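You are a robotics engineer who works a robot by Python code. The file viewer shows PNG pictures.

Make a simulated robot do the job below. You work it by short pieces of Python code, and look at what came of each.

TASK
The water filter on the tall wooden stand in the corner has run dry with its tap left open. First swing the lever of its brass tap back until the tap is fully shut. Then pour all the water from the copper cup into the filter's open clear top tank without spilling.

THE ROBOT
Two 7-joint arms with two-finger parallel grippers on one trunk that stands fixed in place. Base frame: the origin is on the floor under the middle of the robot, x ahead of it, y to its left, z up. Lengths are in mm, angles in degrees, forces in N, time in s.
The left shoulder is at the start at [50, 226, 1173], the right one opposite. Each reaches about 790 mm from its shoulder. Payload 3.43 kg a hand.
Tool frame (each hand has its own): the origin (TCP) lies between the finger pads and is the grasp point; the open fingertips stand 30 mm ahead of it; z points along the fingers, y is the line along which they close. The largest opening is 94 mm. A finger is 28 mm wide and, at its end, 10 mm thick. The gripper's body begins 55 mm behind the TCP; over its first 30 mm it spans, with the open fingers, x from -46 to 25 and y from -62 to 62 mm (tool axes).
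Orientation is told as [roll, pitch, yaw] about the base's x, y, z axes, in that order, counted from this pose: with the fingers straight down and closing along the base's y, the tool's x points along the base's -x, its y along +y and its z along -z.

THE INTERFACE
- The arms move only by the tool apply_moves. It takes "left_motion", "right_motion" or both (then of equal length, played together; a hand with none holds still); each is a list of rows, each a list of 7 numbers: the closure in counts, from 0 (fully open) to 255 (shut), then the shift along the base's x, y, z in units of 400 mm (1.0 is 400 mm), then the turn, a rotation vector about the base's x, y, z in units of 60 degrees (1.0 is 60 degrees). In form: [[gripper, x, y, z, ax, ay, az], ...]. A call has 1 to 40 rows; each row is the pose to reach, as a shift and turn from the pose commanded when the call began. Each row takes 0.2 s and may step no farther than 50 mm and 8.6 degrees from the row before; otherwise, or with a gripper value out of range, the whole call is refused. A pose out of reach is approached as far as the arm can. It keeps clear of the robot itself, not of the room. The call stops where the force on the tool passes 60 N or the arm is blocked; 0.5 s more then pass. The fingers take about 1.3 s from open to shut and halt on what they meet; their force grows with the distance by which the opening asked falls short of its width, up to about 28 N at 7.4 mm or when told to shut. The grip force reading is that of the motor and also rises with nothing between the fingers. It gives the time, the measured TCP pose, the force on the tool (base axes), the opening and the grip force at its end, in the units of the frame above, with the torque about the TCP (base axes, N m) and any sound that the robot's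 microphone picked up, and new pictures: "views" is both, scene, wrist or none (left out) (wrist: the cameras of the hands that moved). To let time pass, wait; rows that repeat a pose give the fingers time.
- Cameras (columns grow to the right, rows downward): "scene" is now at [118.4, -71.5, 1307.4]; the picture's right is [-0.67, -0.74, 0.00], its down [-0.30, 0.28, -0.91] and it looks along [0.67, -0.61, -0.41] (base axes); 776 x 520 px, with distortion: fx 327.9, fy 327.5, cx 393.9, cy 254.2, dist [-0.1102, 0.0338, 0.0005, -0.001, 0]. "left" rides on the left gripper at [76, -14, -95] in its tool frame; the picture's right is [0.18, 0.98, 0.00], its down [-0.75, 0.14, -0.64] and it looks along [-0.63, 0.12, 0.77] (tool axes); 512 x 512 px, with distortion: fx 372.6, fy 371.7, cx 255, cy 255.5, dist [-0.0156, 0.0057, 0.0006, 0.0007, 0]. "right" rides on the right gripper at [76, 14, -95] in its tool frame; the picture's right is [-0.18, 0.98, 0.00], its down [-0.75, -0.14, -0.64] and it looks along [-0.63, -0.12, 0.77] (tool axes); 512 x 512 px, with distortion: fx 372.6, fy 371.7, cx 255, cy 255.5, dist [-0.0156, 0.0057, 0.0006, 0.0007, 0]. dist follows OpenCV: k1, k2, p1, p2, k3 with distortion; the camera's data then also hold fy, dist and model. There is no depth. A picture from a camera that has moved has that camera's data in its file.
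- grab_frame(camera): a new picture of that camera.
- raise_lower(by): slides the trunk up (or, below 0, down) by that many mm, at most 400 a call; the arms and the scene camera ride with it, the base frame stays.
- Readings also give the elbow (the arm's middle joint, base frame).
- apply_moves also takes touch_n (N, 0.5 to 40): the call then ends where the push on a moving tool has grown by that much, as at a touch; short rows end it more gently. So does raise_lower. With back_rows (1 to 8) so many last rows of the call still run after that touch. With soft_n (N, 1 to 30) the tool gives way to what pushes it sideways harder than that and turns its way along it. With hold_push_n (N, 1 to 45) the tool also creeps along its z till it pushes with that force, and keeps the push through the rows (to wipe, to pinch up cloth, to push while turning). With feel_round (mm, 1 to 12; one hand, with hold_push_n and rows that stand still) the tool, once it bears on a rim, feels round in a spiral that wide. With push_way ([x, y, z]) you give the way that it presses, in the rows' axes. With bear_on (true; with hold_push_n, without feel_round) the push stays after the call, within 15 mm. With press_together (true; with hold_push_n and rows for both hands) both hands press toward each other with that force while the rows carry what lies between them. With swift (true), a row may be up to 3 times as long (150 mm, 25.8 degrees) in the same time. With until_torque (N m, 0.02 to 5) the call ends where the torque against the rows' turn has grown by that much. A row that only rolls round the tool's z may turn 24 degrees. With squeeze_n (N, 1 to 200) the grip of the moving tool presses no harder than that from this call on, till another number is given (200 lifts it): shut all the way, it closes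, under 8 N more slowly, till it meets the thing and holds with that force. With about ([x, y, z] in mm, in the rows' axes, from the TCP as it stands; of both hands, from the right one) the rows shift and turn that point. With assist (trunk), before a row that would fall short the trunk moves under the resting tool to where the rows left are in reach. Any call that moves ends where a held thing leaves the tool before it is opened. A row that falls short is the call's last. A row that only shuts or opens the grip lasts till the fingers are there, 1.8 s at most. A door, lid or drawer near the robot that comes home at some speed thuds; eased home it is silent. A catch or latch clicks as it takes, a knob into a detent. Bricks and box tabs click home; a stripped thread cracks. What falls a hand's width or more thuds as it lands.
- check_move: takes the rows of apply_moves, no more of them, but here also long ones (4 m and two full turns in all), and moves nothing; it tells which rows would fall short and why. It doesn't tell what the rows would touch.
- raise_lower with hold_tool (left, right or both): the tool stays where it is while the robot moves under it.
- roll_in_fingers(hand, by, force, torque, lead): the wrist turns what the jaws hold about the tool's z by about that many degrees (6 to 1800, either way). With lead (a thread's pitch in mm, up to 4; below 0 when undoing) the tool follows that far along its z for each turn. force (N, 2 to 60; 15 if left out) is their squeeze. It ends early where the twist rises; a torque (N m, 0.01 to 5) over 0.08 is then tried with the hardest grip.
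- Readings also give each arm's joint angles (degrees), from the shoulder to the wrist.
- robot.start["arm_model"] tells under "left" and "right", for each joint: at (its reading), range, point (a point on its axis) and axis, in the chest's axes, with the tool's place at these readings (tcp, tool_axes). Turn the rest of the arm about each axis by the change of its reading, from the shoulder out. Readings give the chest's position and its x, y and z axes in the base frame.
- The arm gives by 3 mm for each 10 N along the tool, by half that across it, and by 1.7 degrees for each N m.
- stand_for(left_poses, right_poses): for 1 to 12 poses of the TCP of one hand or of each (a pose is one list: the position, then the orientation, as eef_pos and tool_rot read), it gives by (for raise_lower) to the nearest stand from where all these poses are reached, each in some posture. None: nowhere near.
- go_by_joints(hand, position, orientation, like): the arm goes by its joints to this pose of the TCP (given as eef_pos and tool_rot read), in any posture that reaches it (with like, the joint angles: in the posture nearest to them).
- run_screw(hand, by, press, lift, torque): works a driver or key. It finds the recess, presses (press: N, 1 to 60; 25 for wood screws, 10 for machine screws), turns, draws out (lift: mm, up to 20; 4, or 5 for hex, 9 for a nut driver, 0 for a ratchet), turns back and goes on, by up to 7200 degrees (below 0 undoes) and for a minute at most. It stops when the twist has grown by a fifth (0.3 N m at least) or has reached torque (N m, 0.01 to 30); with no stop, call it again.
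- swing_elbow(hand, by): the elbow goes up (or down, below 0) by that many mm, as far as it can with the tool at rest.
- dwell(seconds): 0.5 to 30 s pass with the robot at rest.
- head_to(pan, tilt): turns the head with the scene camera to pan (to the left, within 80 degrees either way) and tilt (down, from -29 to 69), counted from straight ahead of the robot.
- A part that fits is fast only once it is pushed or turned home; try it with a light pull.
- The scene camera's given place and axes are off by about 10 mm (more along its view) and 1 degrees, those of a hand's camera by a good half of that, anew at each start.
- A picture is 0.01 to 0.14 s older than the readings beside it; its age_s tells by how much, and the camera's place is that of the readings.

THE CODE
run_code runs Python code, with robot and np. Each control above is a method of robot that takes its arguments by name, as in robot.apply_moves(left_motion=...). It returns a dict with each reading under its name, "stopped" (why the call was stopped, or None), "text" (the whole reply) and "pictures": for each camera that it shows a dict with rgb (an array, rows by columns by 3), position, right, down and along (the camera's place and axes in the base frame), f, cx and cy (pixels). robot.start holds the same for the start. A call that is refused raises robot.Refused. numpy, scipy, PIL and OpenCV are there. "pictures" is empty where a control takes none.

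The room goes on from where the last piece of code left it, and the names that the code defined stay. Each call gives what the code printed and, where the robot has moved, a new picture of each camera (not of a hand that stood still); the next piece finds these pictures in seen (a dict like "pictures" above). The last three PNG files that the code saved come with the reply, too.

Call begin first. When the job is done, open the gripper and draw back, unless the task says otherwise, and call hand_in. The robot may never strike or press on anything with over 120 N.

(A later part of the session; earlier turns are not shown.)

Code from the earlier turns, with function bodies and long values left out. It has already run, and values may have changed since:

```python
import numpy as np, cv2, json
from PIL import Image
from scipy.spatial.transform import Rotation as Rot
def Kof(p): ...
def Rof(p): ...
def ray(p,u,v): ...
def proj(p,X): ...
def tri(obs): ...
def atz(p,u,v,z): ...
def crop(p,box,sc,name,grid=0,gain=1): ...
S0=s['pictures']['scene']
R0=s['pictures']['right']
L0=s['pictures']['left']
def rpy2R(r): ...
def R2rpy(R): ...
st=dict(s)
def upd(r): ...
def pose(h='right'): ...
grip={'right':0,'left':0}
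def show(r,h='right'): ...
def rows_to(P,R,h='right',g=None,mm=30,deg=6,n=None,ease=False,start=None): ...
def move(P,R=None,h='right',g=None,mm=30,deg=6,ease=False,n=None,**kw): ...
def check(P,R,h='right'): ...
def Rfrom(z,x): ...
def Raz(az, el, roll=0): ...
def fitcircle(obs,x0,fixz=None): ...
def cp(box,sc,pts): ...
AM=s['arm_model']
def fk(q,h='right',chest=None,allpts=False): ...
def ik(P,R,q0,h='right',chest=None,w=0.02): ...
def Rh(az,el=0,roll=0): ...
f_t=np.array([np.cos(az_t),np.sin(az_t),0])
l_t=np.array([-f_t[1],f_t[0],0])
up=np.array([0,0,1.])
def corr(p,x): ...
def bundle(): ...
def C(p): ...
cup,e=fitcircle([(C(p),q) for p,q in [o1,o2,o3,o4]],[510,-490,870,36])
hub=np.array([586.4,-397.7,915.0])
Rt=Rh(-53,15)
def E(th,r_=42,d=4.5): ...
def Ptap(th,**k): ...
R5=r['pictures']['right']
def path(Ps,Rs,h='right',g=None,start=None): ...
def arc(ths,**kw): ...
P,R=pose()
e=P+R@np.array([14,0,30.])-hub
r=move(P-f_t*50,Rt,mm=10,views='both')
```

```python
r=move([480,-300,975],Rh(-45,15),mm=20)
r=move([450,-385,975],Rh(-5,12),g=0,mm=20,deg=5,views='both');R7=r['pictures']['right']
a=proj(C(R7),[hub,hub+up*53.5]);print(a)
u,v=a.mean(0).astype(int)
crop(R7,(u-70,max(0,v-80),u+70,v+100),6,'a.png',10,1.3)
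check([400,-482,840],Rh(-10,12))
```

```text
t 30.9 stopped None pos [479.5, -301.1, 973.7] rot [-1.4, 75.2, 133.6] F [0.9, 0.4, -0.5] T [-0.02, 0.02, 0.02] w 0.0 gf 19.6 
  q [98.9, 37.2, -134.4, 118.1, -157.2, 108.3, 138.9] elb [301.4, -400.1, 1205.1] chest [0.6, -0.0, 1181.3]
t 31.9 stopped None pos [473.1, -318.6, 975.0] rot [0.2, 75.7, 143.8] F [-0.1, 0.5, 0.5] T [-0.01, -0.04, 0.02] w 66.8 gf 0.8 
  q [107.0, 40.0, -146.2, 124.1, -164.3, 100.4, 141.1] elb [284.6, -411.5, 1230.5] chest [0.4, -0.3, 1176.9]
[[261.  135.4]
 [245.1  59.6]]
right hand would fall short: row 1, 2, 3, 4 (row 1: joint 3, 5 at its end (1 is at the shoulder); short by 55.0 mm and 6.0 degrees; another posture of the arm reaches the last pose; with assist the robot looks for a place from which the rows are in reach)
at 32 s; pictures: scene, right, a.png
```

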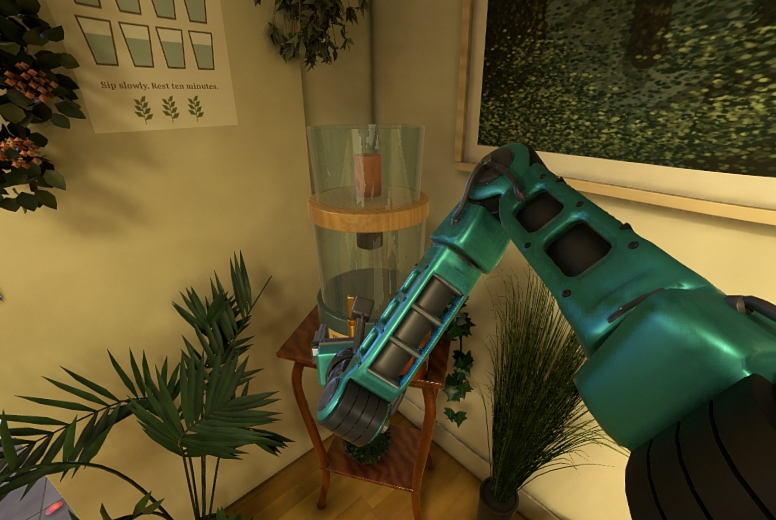

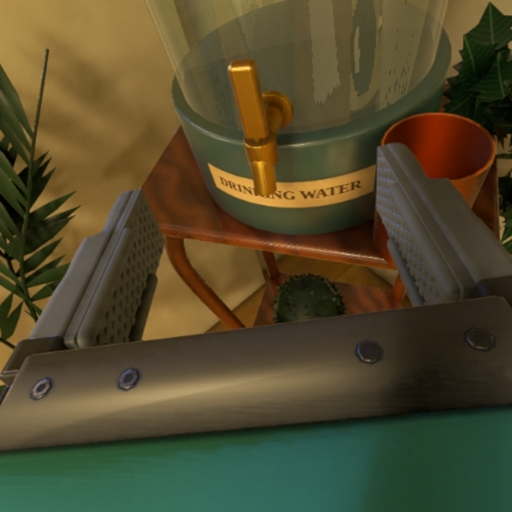

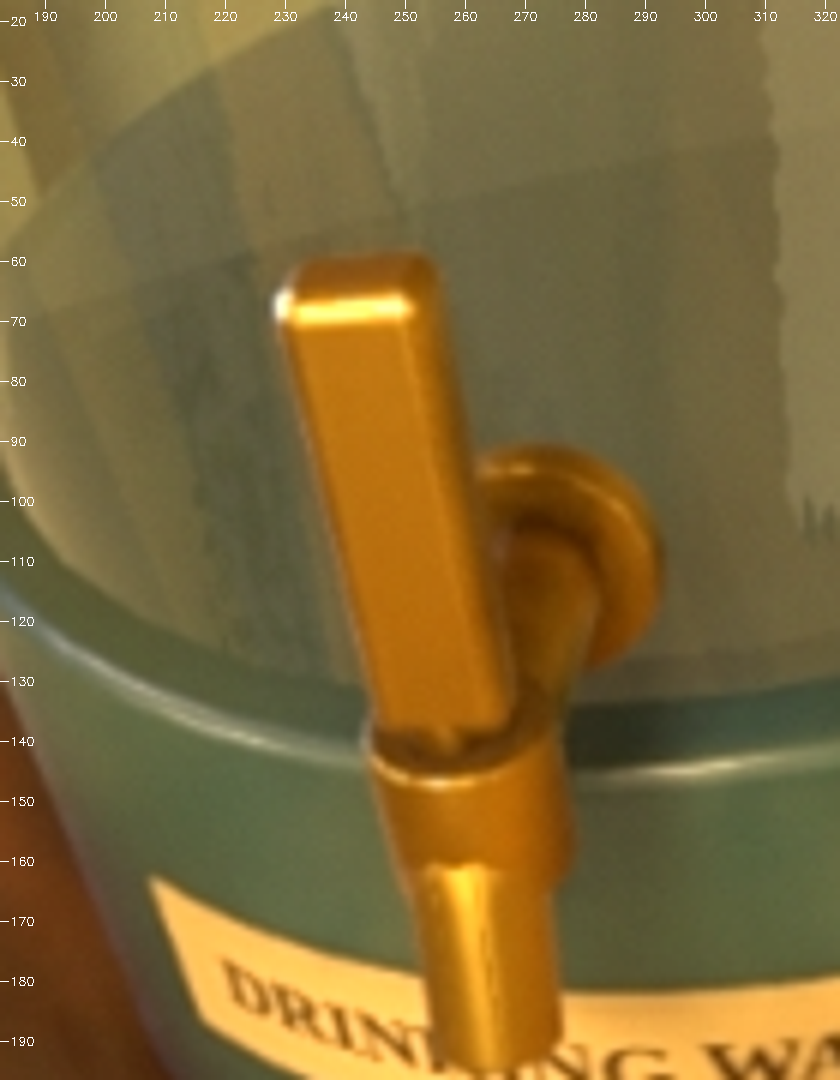

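```python
print(r['text'][:400])
print(st['right_joint angles'],pose()[0])
rng=np.random.default_rng(0)
rg=np.array(AM['right']['range'])
def sols(P,R,chest,n=40):
    out=[]
    for i in range(n):
        q,e,el=ik(P,R,rng.uniform(rg[:,0],rg[:,1])*.7,chest=chest,w=0.003)
        if e<1: out.append((q,el))
    out.sort(key=lambda a:(a[0][5]>0,a[1][2]))
    for q,el in out: print(np.round(q),np.round(el))
print('grasp');sols([514,-502,825],Rh(-10,10),[0,0,1100],25)
print('pour');sols([640,-480,1360],Rh(-20,0,0),[0,0,1200],25)
```

```text
time: 31.9
left_eef_pos: [380.1, 225.8, 1296.8]
left_tool_rot: [0.0, 0.0, 0.1]
left_wrist_force: [0.2, -0.4, 0.4]
left_torque: [0.01, -0.01, 0.03]
left_width: 93.8
left_gripper_force: 0.1
left_joint angles: [139.3, 43.5, -99.1, 89.5, -53.0, 114.6, -128.6]
left_elbow: [205.8, 421.4, 1351.0]
right_eef_pos: [473.1, -318.6, 975.0]
right_tool_rot: [0.2, 75.7, 143.8]
right_wrist_force: [-0.1, 0.5, 0.5]

[107.0, 40.0, -146.2, 124.1, -164.3, 100.4, 141.1] [ 473.1 -318.6  975. ]
grasp
[  3.  15.  33.  92.  55. -32. 136.] [  84. -313.  810.]
[ 22.  -4.  58.  92.  48. -53. 111.] [ 176. -221.  823.]
[ 35. -10.  74.  92.  41. -64.  99.] [ 229. -193.  856.]
[ 41. -11.  81.  92.  37. -67.  94.] [ 251. -186.  875.]
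[ -9.  52.  -1.  92. -30. -12. -96.] [  40. -466.  914.]
[ -9.  54.  -3.  92. -36. -14. -88.] [  42. -472.  922.]
[ 57. -11. 100.  92.  26. -76.  79.] [ 302. -186.  934.]
[ 59. -11. 101.  92.  25. -77.  78.] [ 307. -188.  940.]
[ 61. -11. 104.  92.  24. -78.  76.] [ 311. -189.  948.]
[ 18.  76. -53.  92. -55. -33. -43.] [  89. -517. 1021.]
[ 21.  77. -57.  92. -55. -33. -42.] [  91. -518. 1025.]
[ 43.  79. -83.  92. -54. -38. -36.] [ 107. -519. 1044.]
[   4.   15.   33.   92. -125.   32.  -44.] [  85. -312.  810.]
[  22.   -4.   58.   92. -132.   53.  -68.] [ 174. -222.  822.]
[  24.   -5.   60.   92. -133.   55.  -71.] [ 184. -216.  827.]
[  -3.   26.   22.   92. -129.   21.  -25.] [  55. -367.  831.]
[  -8.   42.    9.   92. -164.   11.   27.] [  38. -430.  874.]
[ -9.  50.   2.  92. 159.  11.  72.] [  39. -458.  904.]
[  53.  -12.   95.   92. -151.   74.  -97.] [ 291. -184.  919.]
[ -4.  67. -21.  92. 128.  23. 122.] [  61. -503.  974.]
[ 27.  77. -63.  92. 125.  34. 140.] [  95. -518. 1030.]
[ 47.  79. -87.  92. 126.  38. 144.] [ 109. -519. 1046.]
pour
[ 69.  19.  14.  81.   3. -61. 172.] [ 324. -327. 1115.]
[  67.   34.   -4.   81.   12.  -59. -169.] [ 290. -396. 1121.]
[ 72.   9.  26.  81.  -4. -61. 160.] [ 340. -281. 1127.]
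[ 80.  -2.  42.  81. -12. -59. 144.] [ 352. -227. 1161.]
[  79.   55.  -39.   81.   23.  -52. -143.] [ 235. -467. 1179.]
[ 84.  -6.  48.  81. -15. -58. 138.] [ 353. -209. 1180.]
[ 86.  -8.  52.  81. -16. -57. 134.] [ 353. -199. 1192.]
[  88.   60.  -56.   81.   26.  -49. -135.] [ 218. -479. 1206.]
[  97.   62.  -70.   81.   28.  -47. -128.] [ 208. -485. 1228.]
[-25. 147.   3.  81.  16. -23. -46.] [ 175. -390. 1424.]
[  69.   41.  -14.   81. -164.   57.   19.] [ 272. -423. 1134.]
[  69.   41.  -14.   81. -164.   57.   19.] [ 272. -423. 1134.]
[  69.   41.  -14.   81. -164.   57.   19.] [ 272. -423. 1134.]
[  70.   45.  -19.   81. -162.   56.   23.] [ 263. -435. 1143.]
[  71.   47.  -23.   81. -161.   55.   26.] [ 257. -444. 1150.]
[ 88.  -9.  55.  81. 162.  56. -49.] [ 353. -192. 1201.]
[  91.   60.  -61.   81. -153.   48.   48.] [ 215. -481. 1213.]
[  92.   61.  -61.   81. -153.   48.   48.] [ 214. -482. 1215.]
[ -61.  117.   79.   81. -150.   42.   65.] [ 189. -486. 1273.]
[108. -16.  85.  81. 153.  48. -74.] [ 332. -159. 1293.]
[ -26.  140.   11.   81. -157.   25.  118.] [ 170. -416. 1405.]
at 32 s; pictures: none, as the robot has not moved
```

```python
FC=np.array([692.5,-532.6])
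r=move([440,-230,1010],Rh(-50,35),g=0,mm=20)
qa=np.array(st['right_joint angles'])
for Pg,Rg in [([400,-430,1000],Rh(-20,15)),([380,-400,1000],Rh(-20,20))]:
    qb,e,el=ik(Pg,Rg,[40,70,-70,110,-50,-35,-45]);print(qb,e,el)
    for t in np.linspace(0,1,9):
        P,R,pts=fk(qa+(qb-qa)*t,allpts=True);tip=P+R[:,2]*30
        print(np.round(P),np.round(R[:,2],1),np.round(pts[3]),round(np.linalg.norm(tip[:2]-FC)))
check([470,20,1450],Raz(-62,45),'left')
r=upd(robot.head_to(pan=-42,tilt=-5));Sup=r['pictures']['scene']
```

```text
t 33.8 stopped None pos [440.2, -228.3, 1009.7] rot [0.0, 54.9, 129.9] F [0.8, 0.0, -0.7] T [0.03, -0.01, -0.02] w 94.0 gf 0.0 
  q [107.4, 32.1, -121.2, 123.5, -124.6, 106.8, 140.4] elb [305.0, -372.0, 1248.5] chest [-0.1, 0.8, 1178.6]
[ 35.9  99.3 -73.5 135.8 -22.7 -60.5 -62.8] 0.0 [  36.8 -527.7 1206.4]
[ 440. -228. 1011.] [ 0.5 -0.6 -0.6] [ 307. -372. 1248.] 371
[ 385. -190.  928.] [ 0.2 -0.3 -0.9] [ 291. -408. 1206.] 449
[ 331. -135.  901.] [-0.   0.2 -1. ] [ 264. -441. 1170.] 541
[311. -89. 920.] [-0.1  0.6 -0.8] [ 227. -470. 1145.] 601
[332. -77. 959.] [ 0.1  0.9 -0.5] [ 185. -494. 1131.] 600
[ 379. -114.  991.] [ 0.4  0.8 -0.3] [ 141. -512. 1131.] 536
[ 422. -198. 1003.] [ 0.8  0.6 -0.2] [  99. -523. 1145.] 430
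[ 433. -312. 1000.] [ 1.   0.2 -0.2] [  63. -529. 1171.] 322
[ 400. -430. 1000.] [ 0.9 -0.3 -0.3] [  37. -528. 1206.] 281
[ 35.6  99.5 -72.  142.8 -15.2 -64.6 -68.3] 0.0 [  36.6 -527.6 1207.9]
[ 440. -228. 1011.] [ 0.5 -0.6 -0.6] [ 307. -372. 1248.] 371
[ 378. -186.  927.] [ 0.2 -0.3 -0.9] [ 291. -408. 1206.] 458
[ 317. -126.  905.] [-0.1  0.2 -1. ] [ 264. -442. 1170.] 559
[292. -76. 933.] [-0.1  0.6 -0.8] [ 227. -470. 1144.] 625
[312. -62. 980.] [ 0.1  0.9 -0.4] [ 184. -494. 1131.] 625
[ 361.  -97. 1014.] [ 0.4  0.9 -0.2] [ 140. -512. 1132.] 561
[ 406. -179. 1022.] [ 0.8  0.6 -0.2] [  98. -524. 1145.] 456
[ 416. -288. 1011.] [ 1.   0.2 -0.2] [  62. -529. 1172.] 352
[ 380. -400. 1000.] [ 0.9 -0.3 -0.3] [  37. -528. 1208.] 311
left hand would fall short: row 7 (row 7: joint 7 at its end (1 is at the shoulder); short by 33.0 mm and 9.0 degrees; another posture of the arm reaches the last pose; with assist the robot looks for a place from which the rows are in reach)
at 35 s; pictures: scene, right
```

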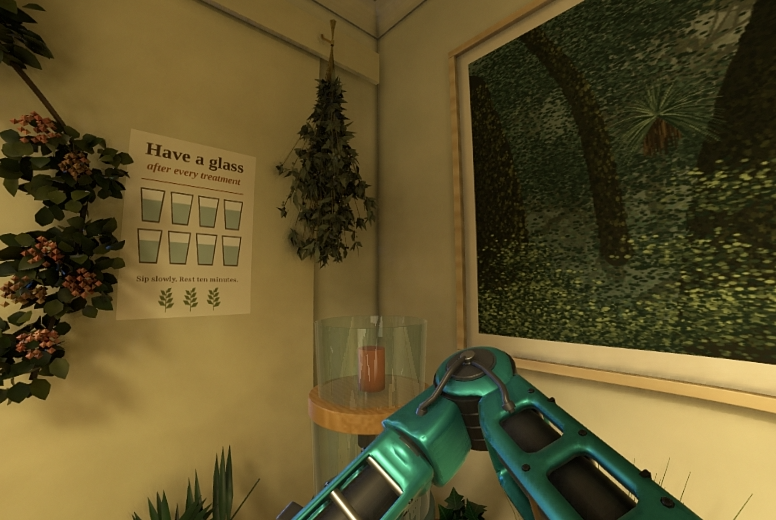

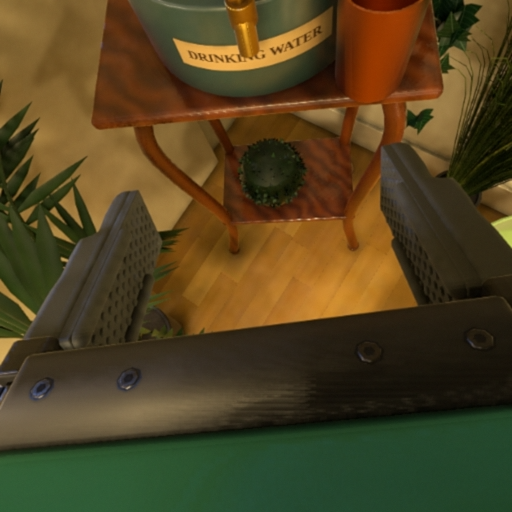

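```python
print('palm',tri([(L0,103,28),(C(R0),315,8)]),tri([(C(S0),270,275),(C(R7),47,50)]))
r=upd(robot.head_to(pan=-42,tilt=20))
r=move([440,-235,1080],Rh(-50,30),mm=25)
qa=np.array(st['right_joint angles'])
Pg,Rg=np.array([440,-400,1060.]),Rh(-20,10)
for q0 in ([50,75,-60,120,-20,-45,-70],):
    qb,e,el=ik(Pg,Rg,q0);print(qb,e,el)
    for t in np.linspace(0,1,9):
        P,R,pts=fk(qa+(qb-qa)*t,allpts=True);tip=P+R[:,2]*30
        print(np.round(P),np.round(R[:,2],1),np.round(pts[3]),round(np.linalg.norm(tip[:2]-FC)))
check([400,40,1430],Raz(-48,48),'left')
```

```text
palm (array([ 521.7, -114.9,  378.3]), [4.7, 4.7]) (array([ 849.6, -337.9,  931.3]), [1.4, 1.4])
t 37.4 stopped None pos [441.6, -235.3, 1080.3] rot [0.1, 59.9, 130.2] F [0.0, 0.8, -0.1] T [0.01, 0.02, 0.03] w 94.0 gf 0.0 
  q [120.3, 31.7, -122.7, 125.8, -118.0, 107.9, 137.0] elb [284.6, -370.5, 1301.8] chest [-0.2, 1.0, 1178.3]
[ 44.1  92.5 -66.2 137.1 -11.6 -65.5 -76.6] 0.0 [  59.2 -528.9 1180.3]
[ 441. -235. 1081.] [ 0.6 -0.7 -0.5] [ 286. -370. 1304.] 364
[ 396. -182.  992.] [ 0.3 -0.3 -0.9] [ 283. -403. 1258.] 446
[ 345. -114.  964.] [ 0.1  0.2 -1. ] [ 268. -433. 1215.] 548
[324. -58. 993.] [-0.   0.7 -0.7] [ 242. -461. 1180.] 618
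[ 347.  -42. 1046.] [ 0.1  0.9 -0.4] [ 208. -484. 1155.] 621
[ 400.  -80. 1089.] [ 0.4  0.9 -0.1] [ 169. -503. 1142.] 554
[ 452. -167. 1101.] [0.8 0.6 0. ] [ 128. -517. 1142.] 441
[ 470. -283. 1085.] [ 1.   0.2 -0. ] [  90. -525. 1156.] 319
[ 440. -400. 1060.] [ 0.9 -0.3 -0.2] [  59. -529. 1180.] 256
every row is in reach
at 37 s; pictures: scene, right
```

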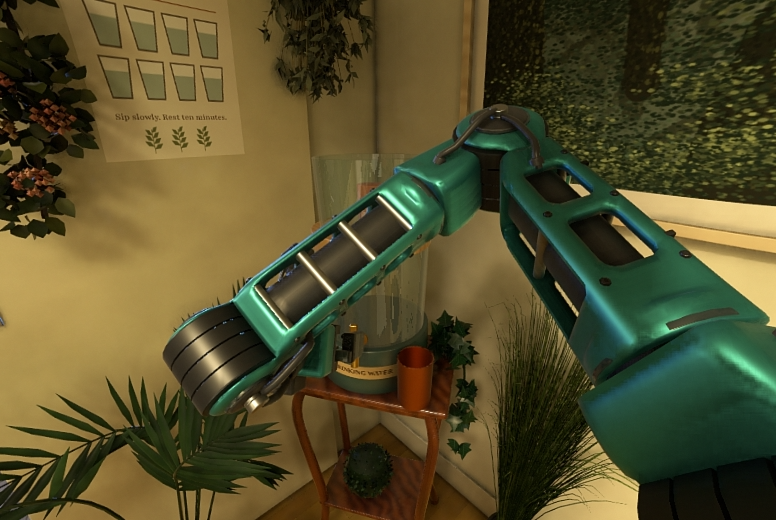

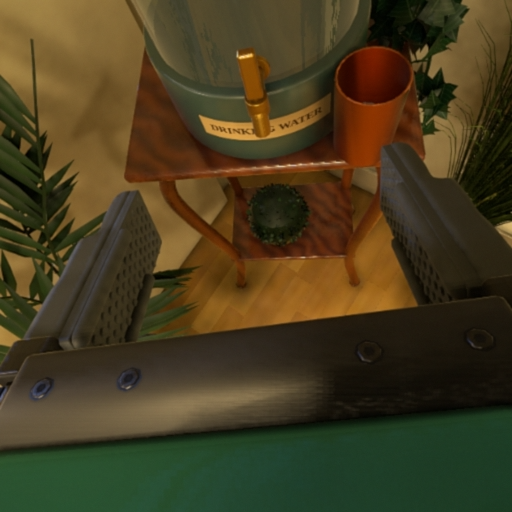

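```python
r=upd(robot.go_by_joints(hand='right',position=[440,-400,1060],orientation=list(R2rpy(Rg)),like=list(qb)));show(r)
r=move([400,40,1430],Raz(-48,48),'left',views='both');L1=r['pictures']['left'];S8=r['pictures']['scene']
R8=robot.grab_frame(camera='right')['pictures']['right']
```

```text
t 42.2 stopped None pos [440.9, -400.7, 1060.3] rot [1.2, 80.0, 160.9] F [-0.2, 0.3, 0.6] T [0.01, -0.03, -0.03] w 94.0 gf 0.0 
  q [52.3, 92.0, -74.3, 137.2, -11.6, -66.1, -77.3] elb [60.2, -527.7, 1177.1] chest [-0.2, 0.9, 1178.3]
t 44.9 stopped None pos [400.8, 39.2, 1428.4] rot [0.0, -41.9, -48.0] F [-0.6, -0.3, 0.3] T [-0.02, -0.03, 0.02] w 93.8 gf 0.1 
  q [139.7, 28.0, -80.5, 80.2, -59.9, 85.2, -161.2] elb [229.5, 350.9, 1391.7] chest [0.2, 0.8, 1177.6]
at 45 s; pictures: scene, right, left
```

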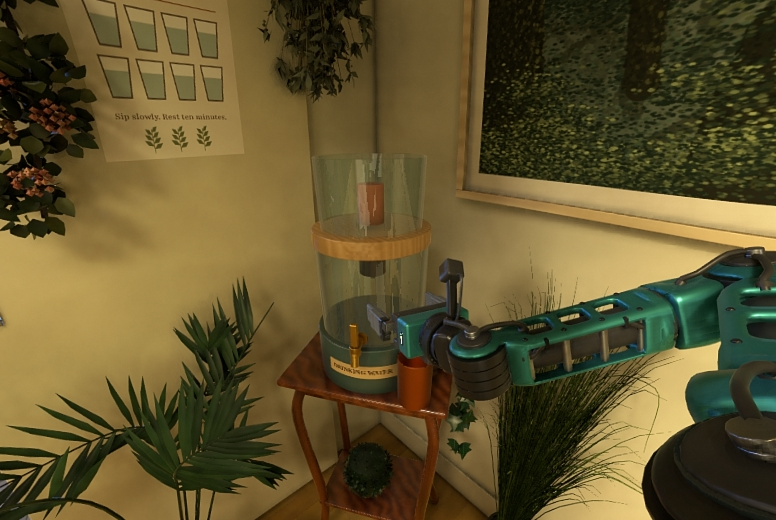

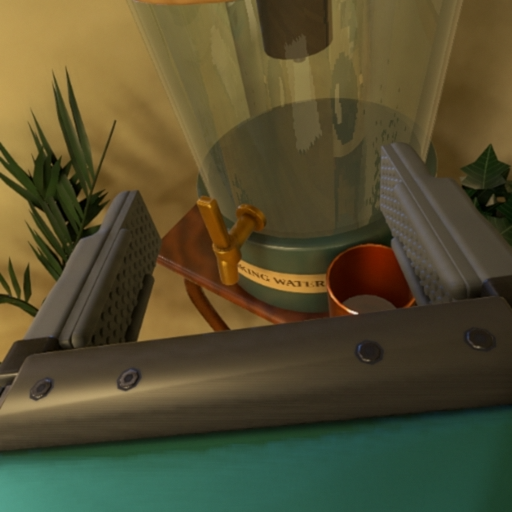

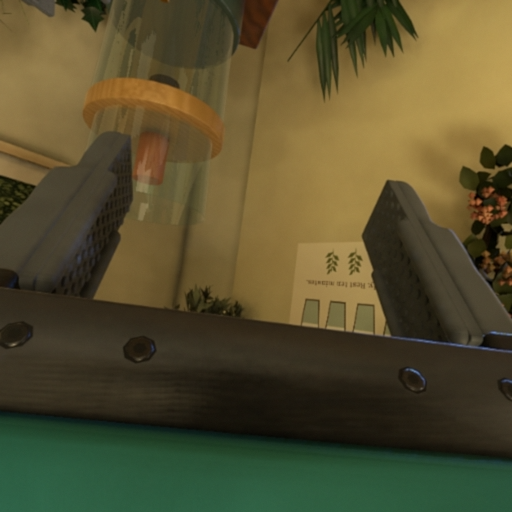

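```python
crop(R8,(180,180,300,300),7,'a.png',10,1.4)
crop(R8,(310,225,430,325),7,'b.png',10,1.4)
print(proj(C(R8),[hub,hub+up*53.5]))
for roll in (-25,0,25):
    print(roll,ik([520,-100,1500],Raz(-70,55,roll),st['left_joint angles'],'left'))
```

```text
[[226.9 242.9]
 [210.1 199. ]]
-25 (array([ 132.6,  -12.7,  -48. ,   17.6,  -89.8,   92.2, -172. ]), 59.1, array([ 257. ,  145.1, 1385.8]))
0 (array([ 126.8,   -4.7,  -51.9,   40.8,  -90. ,   87.9, -172. ]), 88.1, array([ 284.4,  185.7, 1367.9]))
25 (array([ 126.4,    2.9,  -61.7,   59.7,  -90. ,   77.4, -172. ]), 132.2, array([ 289.5,  224.4, 1365.8]))
at 45 s; pictures: a.png, b.png
```

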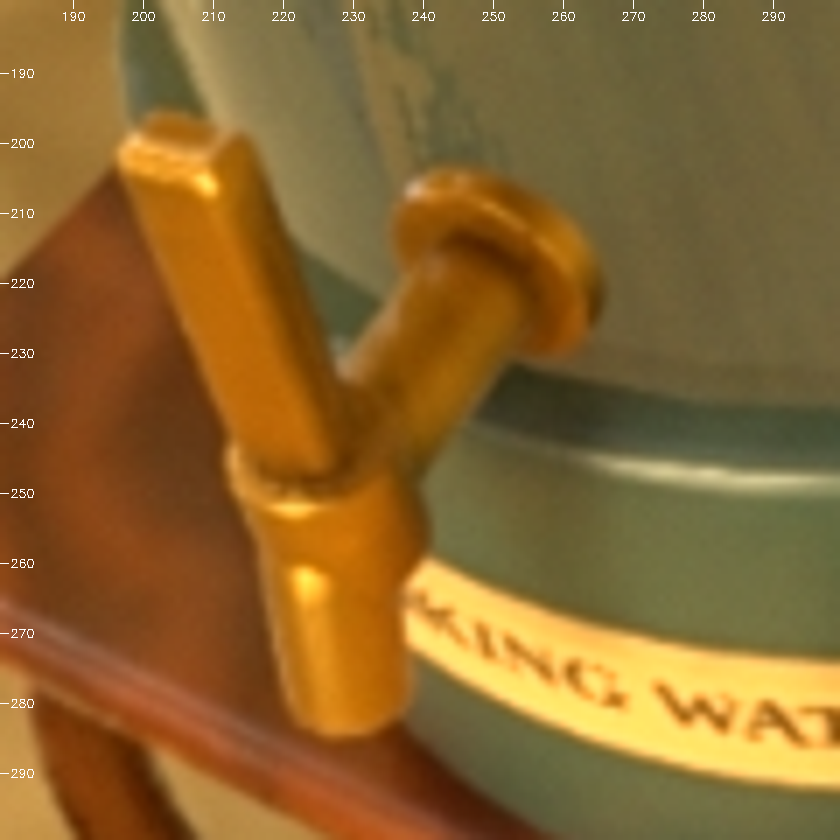

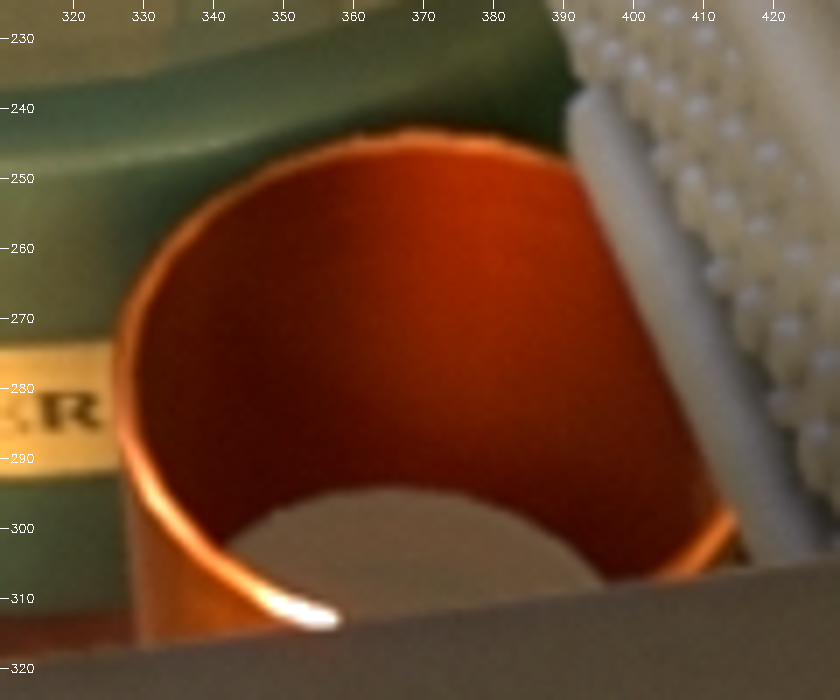

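```python
for z in (830,815,800,785,770):
    X=atz(C(R8),365+3,294.5,z);print(z,np.linalg.norm(X[:2]-cup[:2]))
print(np.linalg.norm(atz(C(R8),370+3,244.5,875)[:2]-cup[:2]))
for roll in (-25,0,25):
    print(roll,ik([400,-20,1480],Raz(-55,55,roll),st['left_joint angles'],'left'))
crop(S8,(295,135,445,275),7,'a.png',10,1.4)
crop(L1,(70,60,240,250),5.5,'b.png',10,1.6)
```

```text
830 11.281893797787943
815 20.756857284182658
800 30.34248921801729
785 39.95922560001993
770 49.58897357416548
38.3450139748075
-25 (array([ 144.3,    7. ,  -81.4,   47.7,  -53.7,   98. , -150.3]), 0.0, array([ 225. ,  243.7, 1426.4]))
0 (array([ 138.3,    5.2,  -66.2,   47.7,  -67.5,  103.6, -172. ]), 0.1, array([ 246.6,  235.9, 1410.1]))
25 (array([ 124.3,    4.4,  -40.7,   66.7,  -90. ,  110.1, -172. ]), 48.1, array([ 292.9,  236.9, 1361.2]))
at 45 s; pictures: a.png, b.png
```

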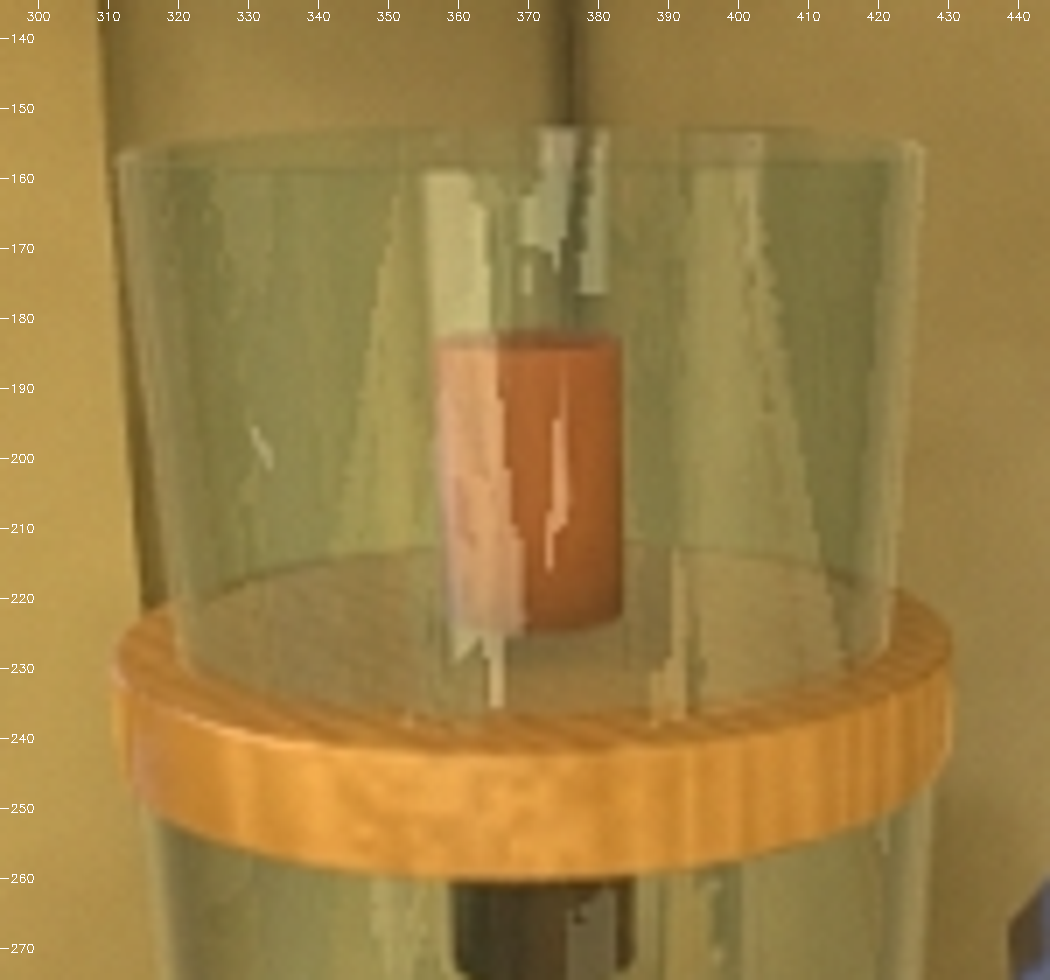

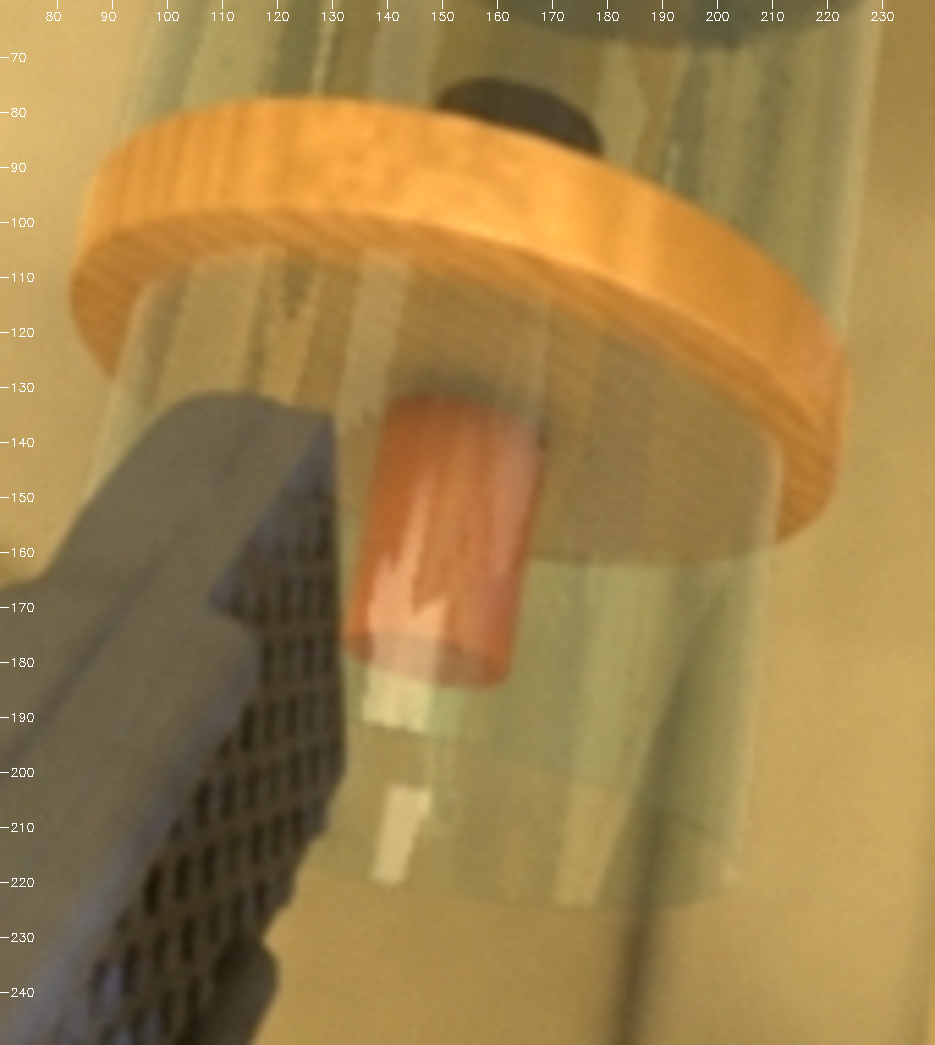

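```python
r=move([400,-20,1480],Raz(-58,55,-15),'left',views='both');L2=r['pictures']['left']
u,v=proj(L2,[692,-532,1220])[0].astype(int)
crop(L2,(u-90,v-90,u+90,v+90),5.5,'b.png',10,1.6);print(u,v)
t8=(C(S8),cp((295,135),7,[(115,158),(200,140),(450,127),(750,133),(925,150),(800,162),(450,172),(250,168)]))
print(fitcircle([t8],[692,-532,1280,122]))
w8=(C(S8),cp((295,135),7,[(114,665),(200,716),(400,752),(600,753),(800,725),(952,650),(900,592),(165,603)]))
print(fitcircle([w8],[692,-532,1130,140]))
for z in (1260,1270,1280,1290): 
    th=np.radians(np.arange(0,360,2));uv=proj(C(S8),np.c_[FC[0]+125*np.cos(th),FC[1]+125*np.sin(th),np.full_like(th,z)]);print(z,uv.min(0),uv.max(0))
```

```text
t 45.9 stopped None pos [399.6, -19.8, 1481.0] rot [-10.3, -33.5, -39.9] F [-0.1, -0.2, -0.4] T [0.0, -0.01, -0.01] w 93.8 gf 0.0 
  q [143.3, 6.8, -79.5, 46.7, -53.9, 99.0, -162.8] elb [228.1, 243.5, 1423.7] chest [0.3, 0.8, 1177.6]
170 187
(array([ 740.9, -570.8, 1280.7,  135.2]), array([ 0. , -0.1,  0.2, -0.4,  0. , -0.3,  0.1, -0.1]))
(array([ 4164.1, -3312.6,   -36.3,   961.4]), array([ 0.2, -0.4, -0. ,  0.1, -0.1,  0.2, -0.4, -0.1]))
1260 [311.2 162.2] [426.6 172.3]
1270 [310.8 158.2] [426.8 166.7]
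1280 [310.5 154.2] [426.9 161.1]
1290 [310.2 150.2] [427.  155.5]
at 46 s; pictures: scene, left, b.png
```

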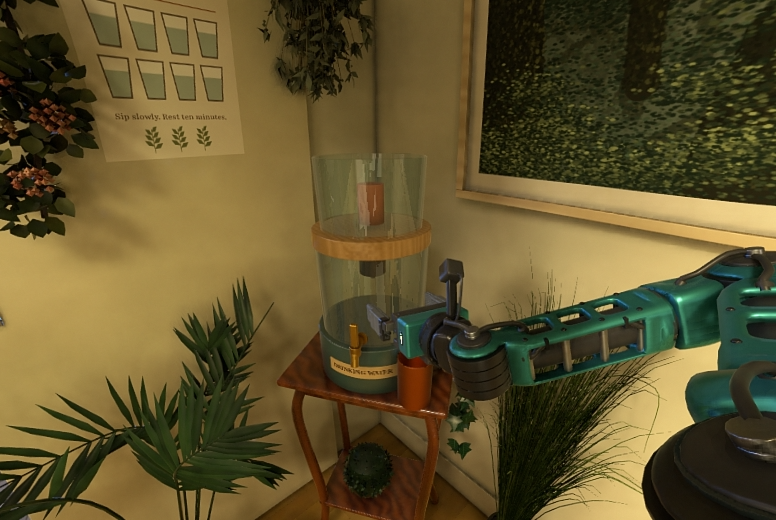

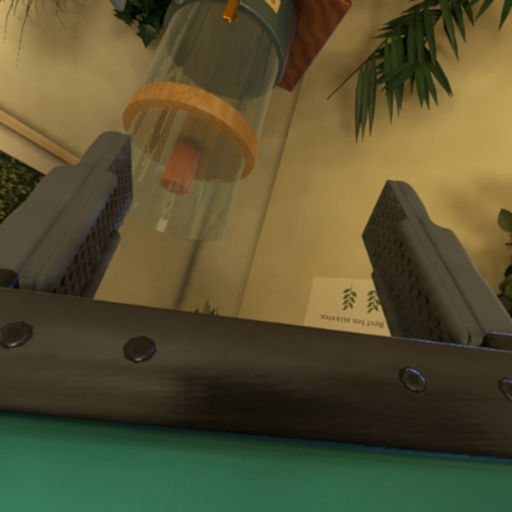

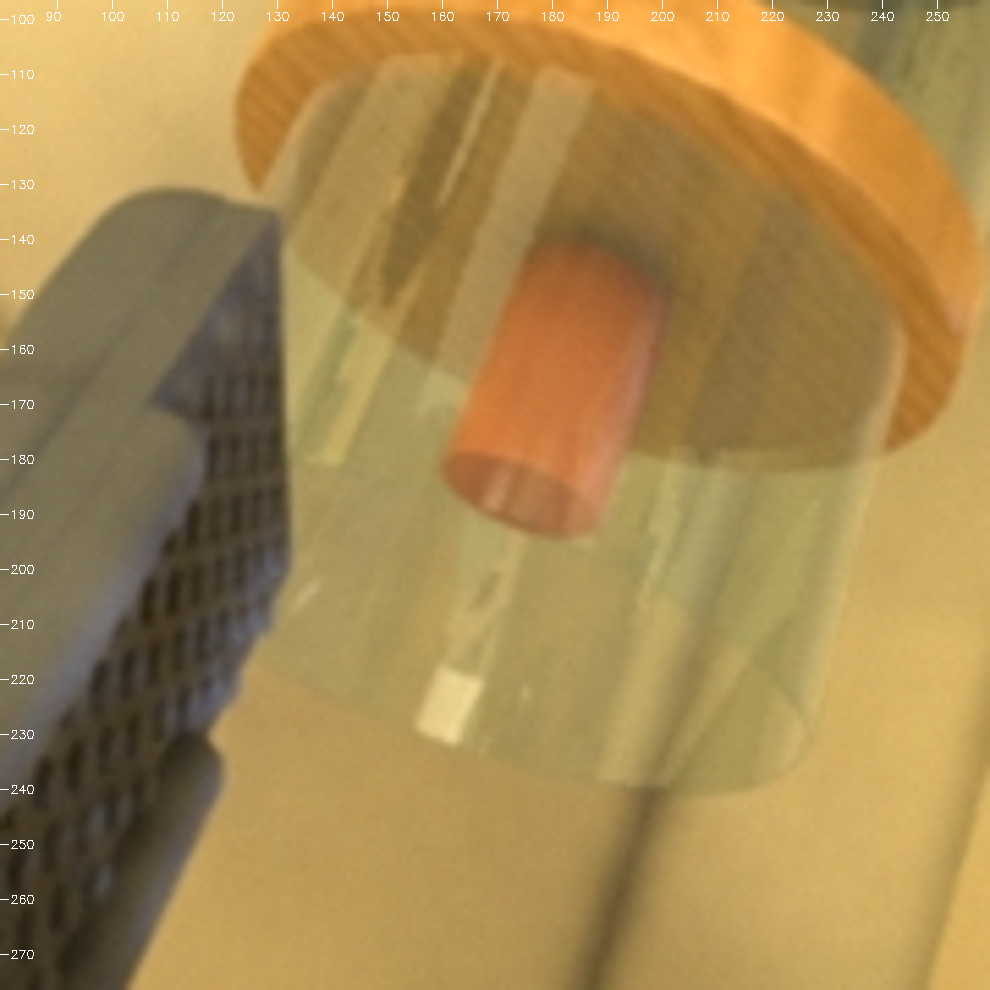

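```python
print('candle',tri([(C(S8),370,183),(L2,174.5,186.5),(L1,146.5,179.5)]))
def circ(c,z,r_): th=np.radians(np.arange(0,360,4));return np.c_[c[0]+r_*np.cos(th),c[1]+r_*np.sin(th),np.full_like(th,z)]
def overlay(p,sets,box,sc,name,gain=1.4):
    crop(p,box,sc,name,10,gain);a=np.array(Image.open(name))
    for X in sets:
        for u,v in proj(p,X): cv2.circle(a,(int((u-box[0]+.5)*sc),int((v-box[1]+.5)*sc)),1,(0,255,255),-1)
    Image.fromarray(a).save(name)
overlay(L2,[circ(FC,1284,124)],(80,97,260,277),5,'a.png')
azc=-13;fz=np.array([np.cos(np.radians(azc)),np.sin(np.radians(azc)),0]);lz=np.array([-fz[1],fz[0],0])
G=np.array([cup[0],cup[1],825.])
Rc=Rh(azc,0)
def sim(Ps,Rs,q=None,chest=None):
    q=np.array(st['right_joint angles']) if q is None else q
    for P,R in zip(Ps,Rs):
        q,e,el=ik(P,R,q,chest=chest);print(np.round(P),np.round(q),e,np.round(el))
    return q
Ps=[G-fz*120+up*150,G-fz*120+up*70,G-fz*120,G,G-fz*70+up*30,G-fz*70+up*150,G-fz*70+up*300,G-fz*70+up*450,G-fz*70+up*560,np.array([640,-470,1385])]
sim(Ps,[Rc]*len(Ps))
rows=path(Ps,[Rc]*len(Ps));print(robot.check_move(right_motion=rows)['text'])
```

```text
candle (array([ 695.4, -530.3, 1218.8]), [6.4, 5.1, 1.6])
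[ 397. -475.  975.] [ 39.  97. -90. 120. -60. -62. -35.] 0.0 [  38. -529. 1192.]
[ 397. -475.  895.] [ 34.  85. -94. 107. -65. -69. -30.] 0.0 [  75. -526. 1138.]
[ 397. -475.  825.] [ 30.  74. -96.  93. -67. -73. -25.] 0.0 [ 100. -511. 1086.]
[ 514. -502.  825.] [ 40.  63. -93.  72. -66. -57. -20.] 0.0 [ 151. -486. 1058.]
[ 446. -486.  855.] [ 37.  75. -95.  92. -65. -65. -27.] 0.0 [ 109. -513. 1097.]
[ 446. -486.  975.] [ 44.  92. -87. 113. -56. -55. -37.] 0.0 [  58. -529. 1171.]
[ 446. -486. 1125.] [ 46. 108. -67. 126. -31. -39. -53.] 0.0 [  -1. -519. 1237.]
[ 446. -486. 1275.] [ 29. 129. -33. 123.  -6. -26. -51.] 0.0 [ -24. -467. 1347.]
[ 446. -486. 1385.] [ 23. 145. -23. 112.   5. -11. -45.] 0.0 [ -30. -404. 1410.]
[ 640 -470 1385] [-22. 147.   3.  75.  13. -11. -45.] 0.0 [ 164. -389. 1407.]
every row is in reach
at 46 s; pictures: scene, a.png
```

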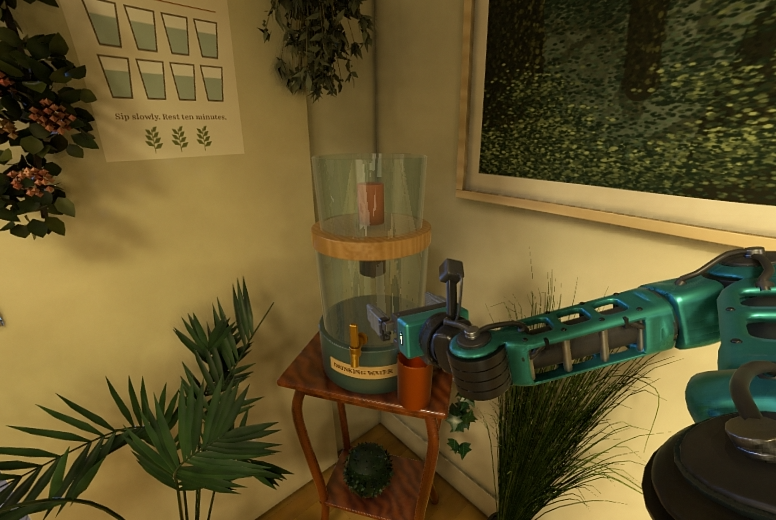

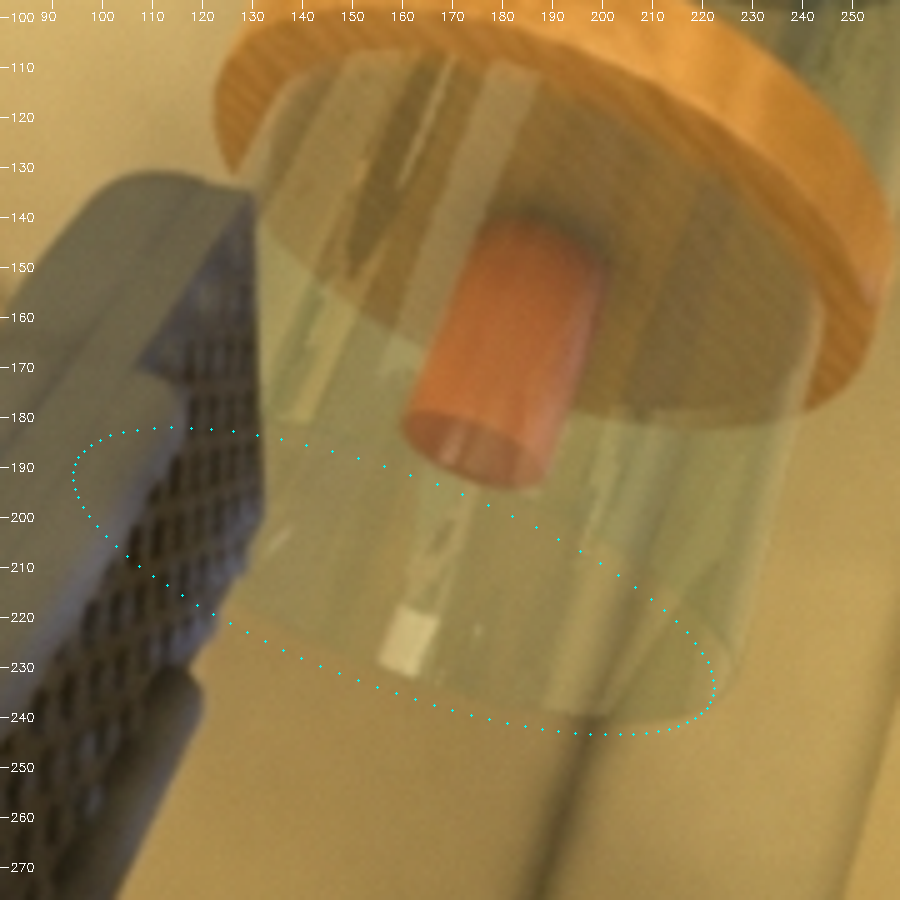

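```python
r=move(G-fz*125+up*150,Rc,mm=25,deg=4)
r=move(G-fz*125+up*70,Rc,mm=25,views='wrist');R9=r['pictures']['right']
r=move(G-fz*125,Rc,mm=20,touch_n=8,views='both');R10=r['pictures']['right']
overlay(C(R9),[circ(cup,cup[2],cup[3]),circ(cup,752,34.5)],(100,0,420,340),3,'a.png',1.2)
overlay(C(R10),[circ(cup,cup[2],cup[3]),circ(cup,752,34.5)],(100,0,420,340),3,'b.png',1.2)
```

```text
t 47.3 stopped None pos [391.2, -473.3, 974.1] rot [-96.8, 89.9, 70.7] F [-0.4, -0.1, -0.1] T [0.02, 0.03, 0.01] w 94.0 gf 0.0 
  q [39.0, 97.8, -91.5, 121.0, -60.8, -62.6, -34.7] elb [35.6, -527.8, 1192.6] chest [0.2, 0.8, 1177.7]
t 48.4 stopped None pos [392.9, -473.3, 895.9] rot [-131.5, 89.8, 35.2] F [-0.4, 0.1, 0.3] T [-0.03, 0.01, 0.0] w 94.0 gf 0.1 
  q [33.9, 85.2, -95.1, 108.2, -65.0, -70.2, -30.5] elb [72.9, -526.8, 1136.9] chest [0.2, 0.7, 1177.7]
t 51.6 stopped None pos [392.4, -474.3, 825.2] rot [67.3, 89.7, -125.9] F [1.0, 0.6, -0.1] T [0.0, 0.01, 0.0] w 94.0 gf 0.0 
  q [29.2, 73.9, -96.4, 93.8, -67.4, -74.1, -25.6] elb [98.2, -512.0, 1086.6] chest [0.2, 0.7, 1177.6]
at 52 s; pictures: scene, right, a.png, b.png
```

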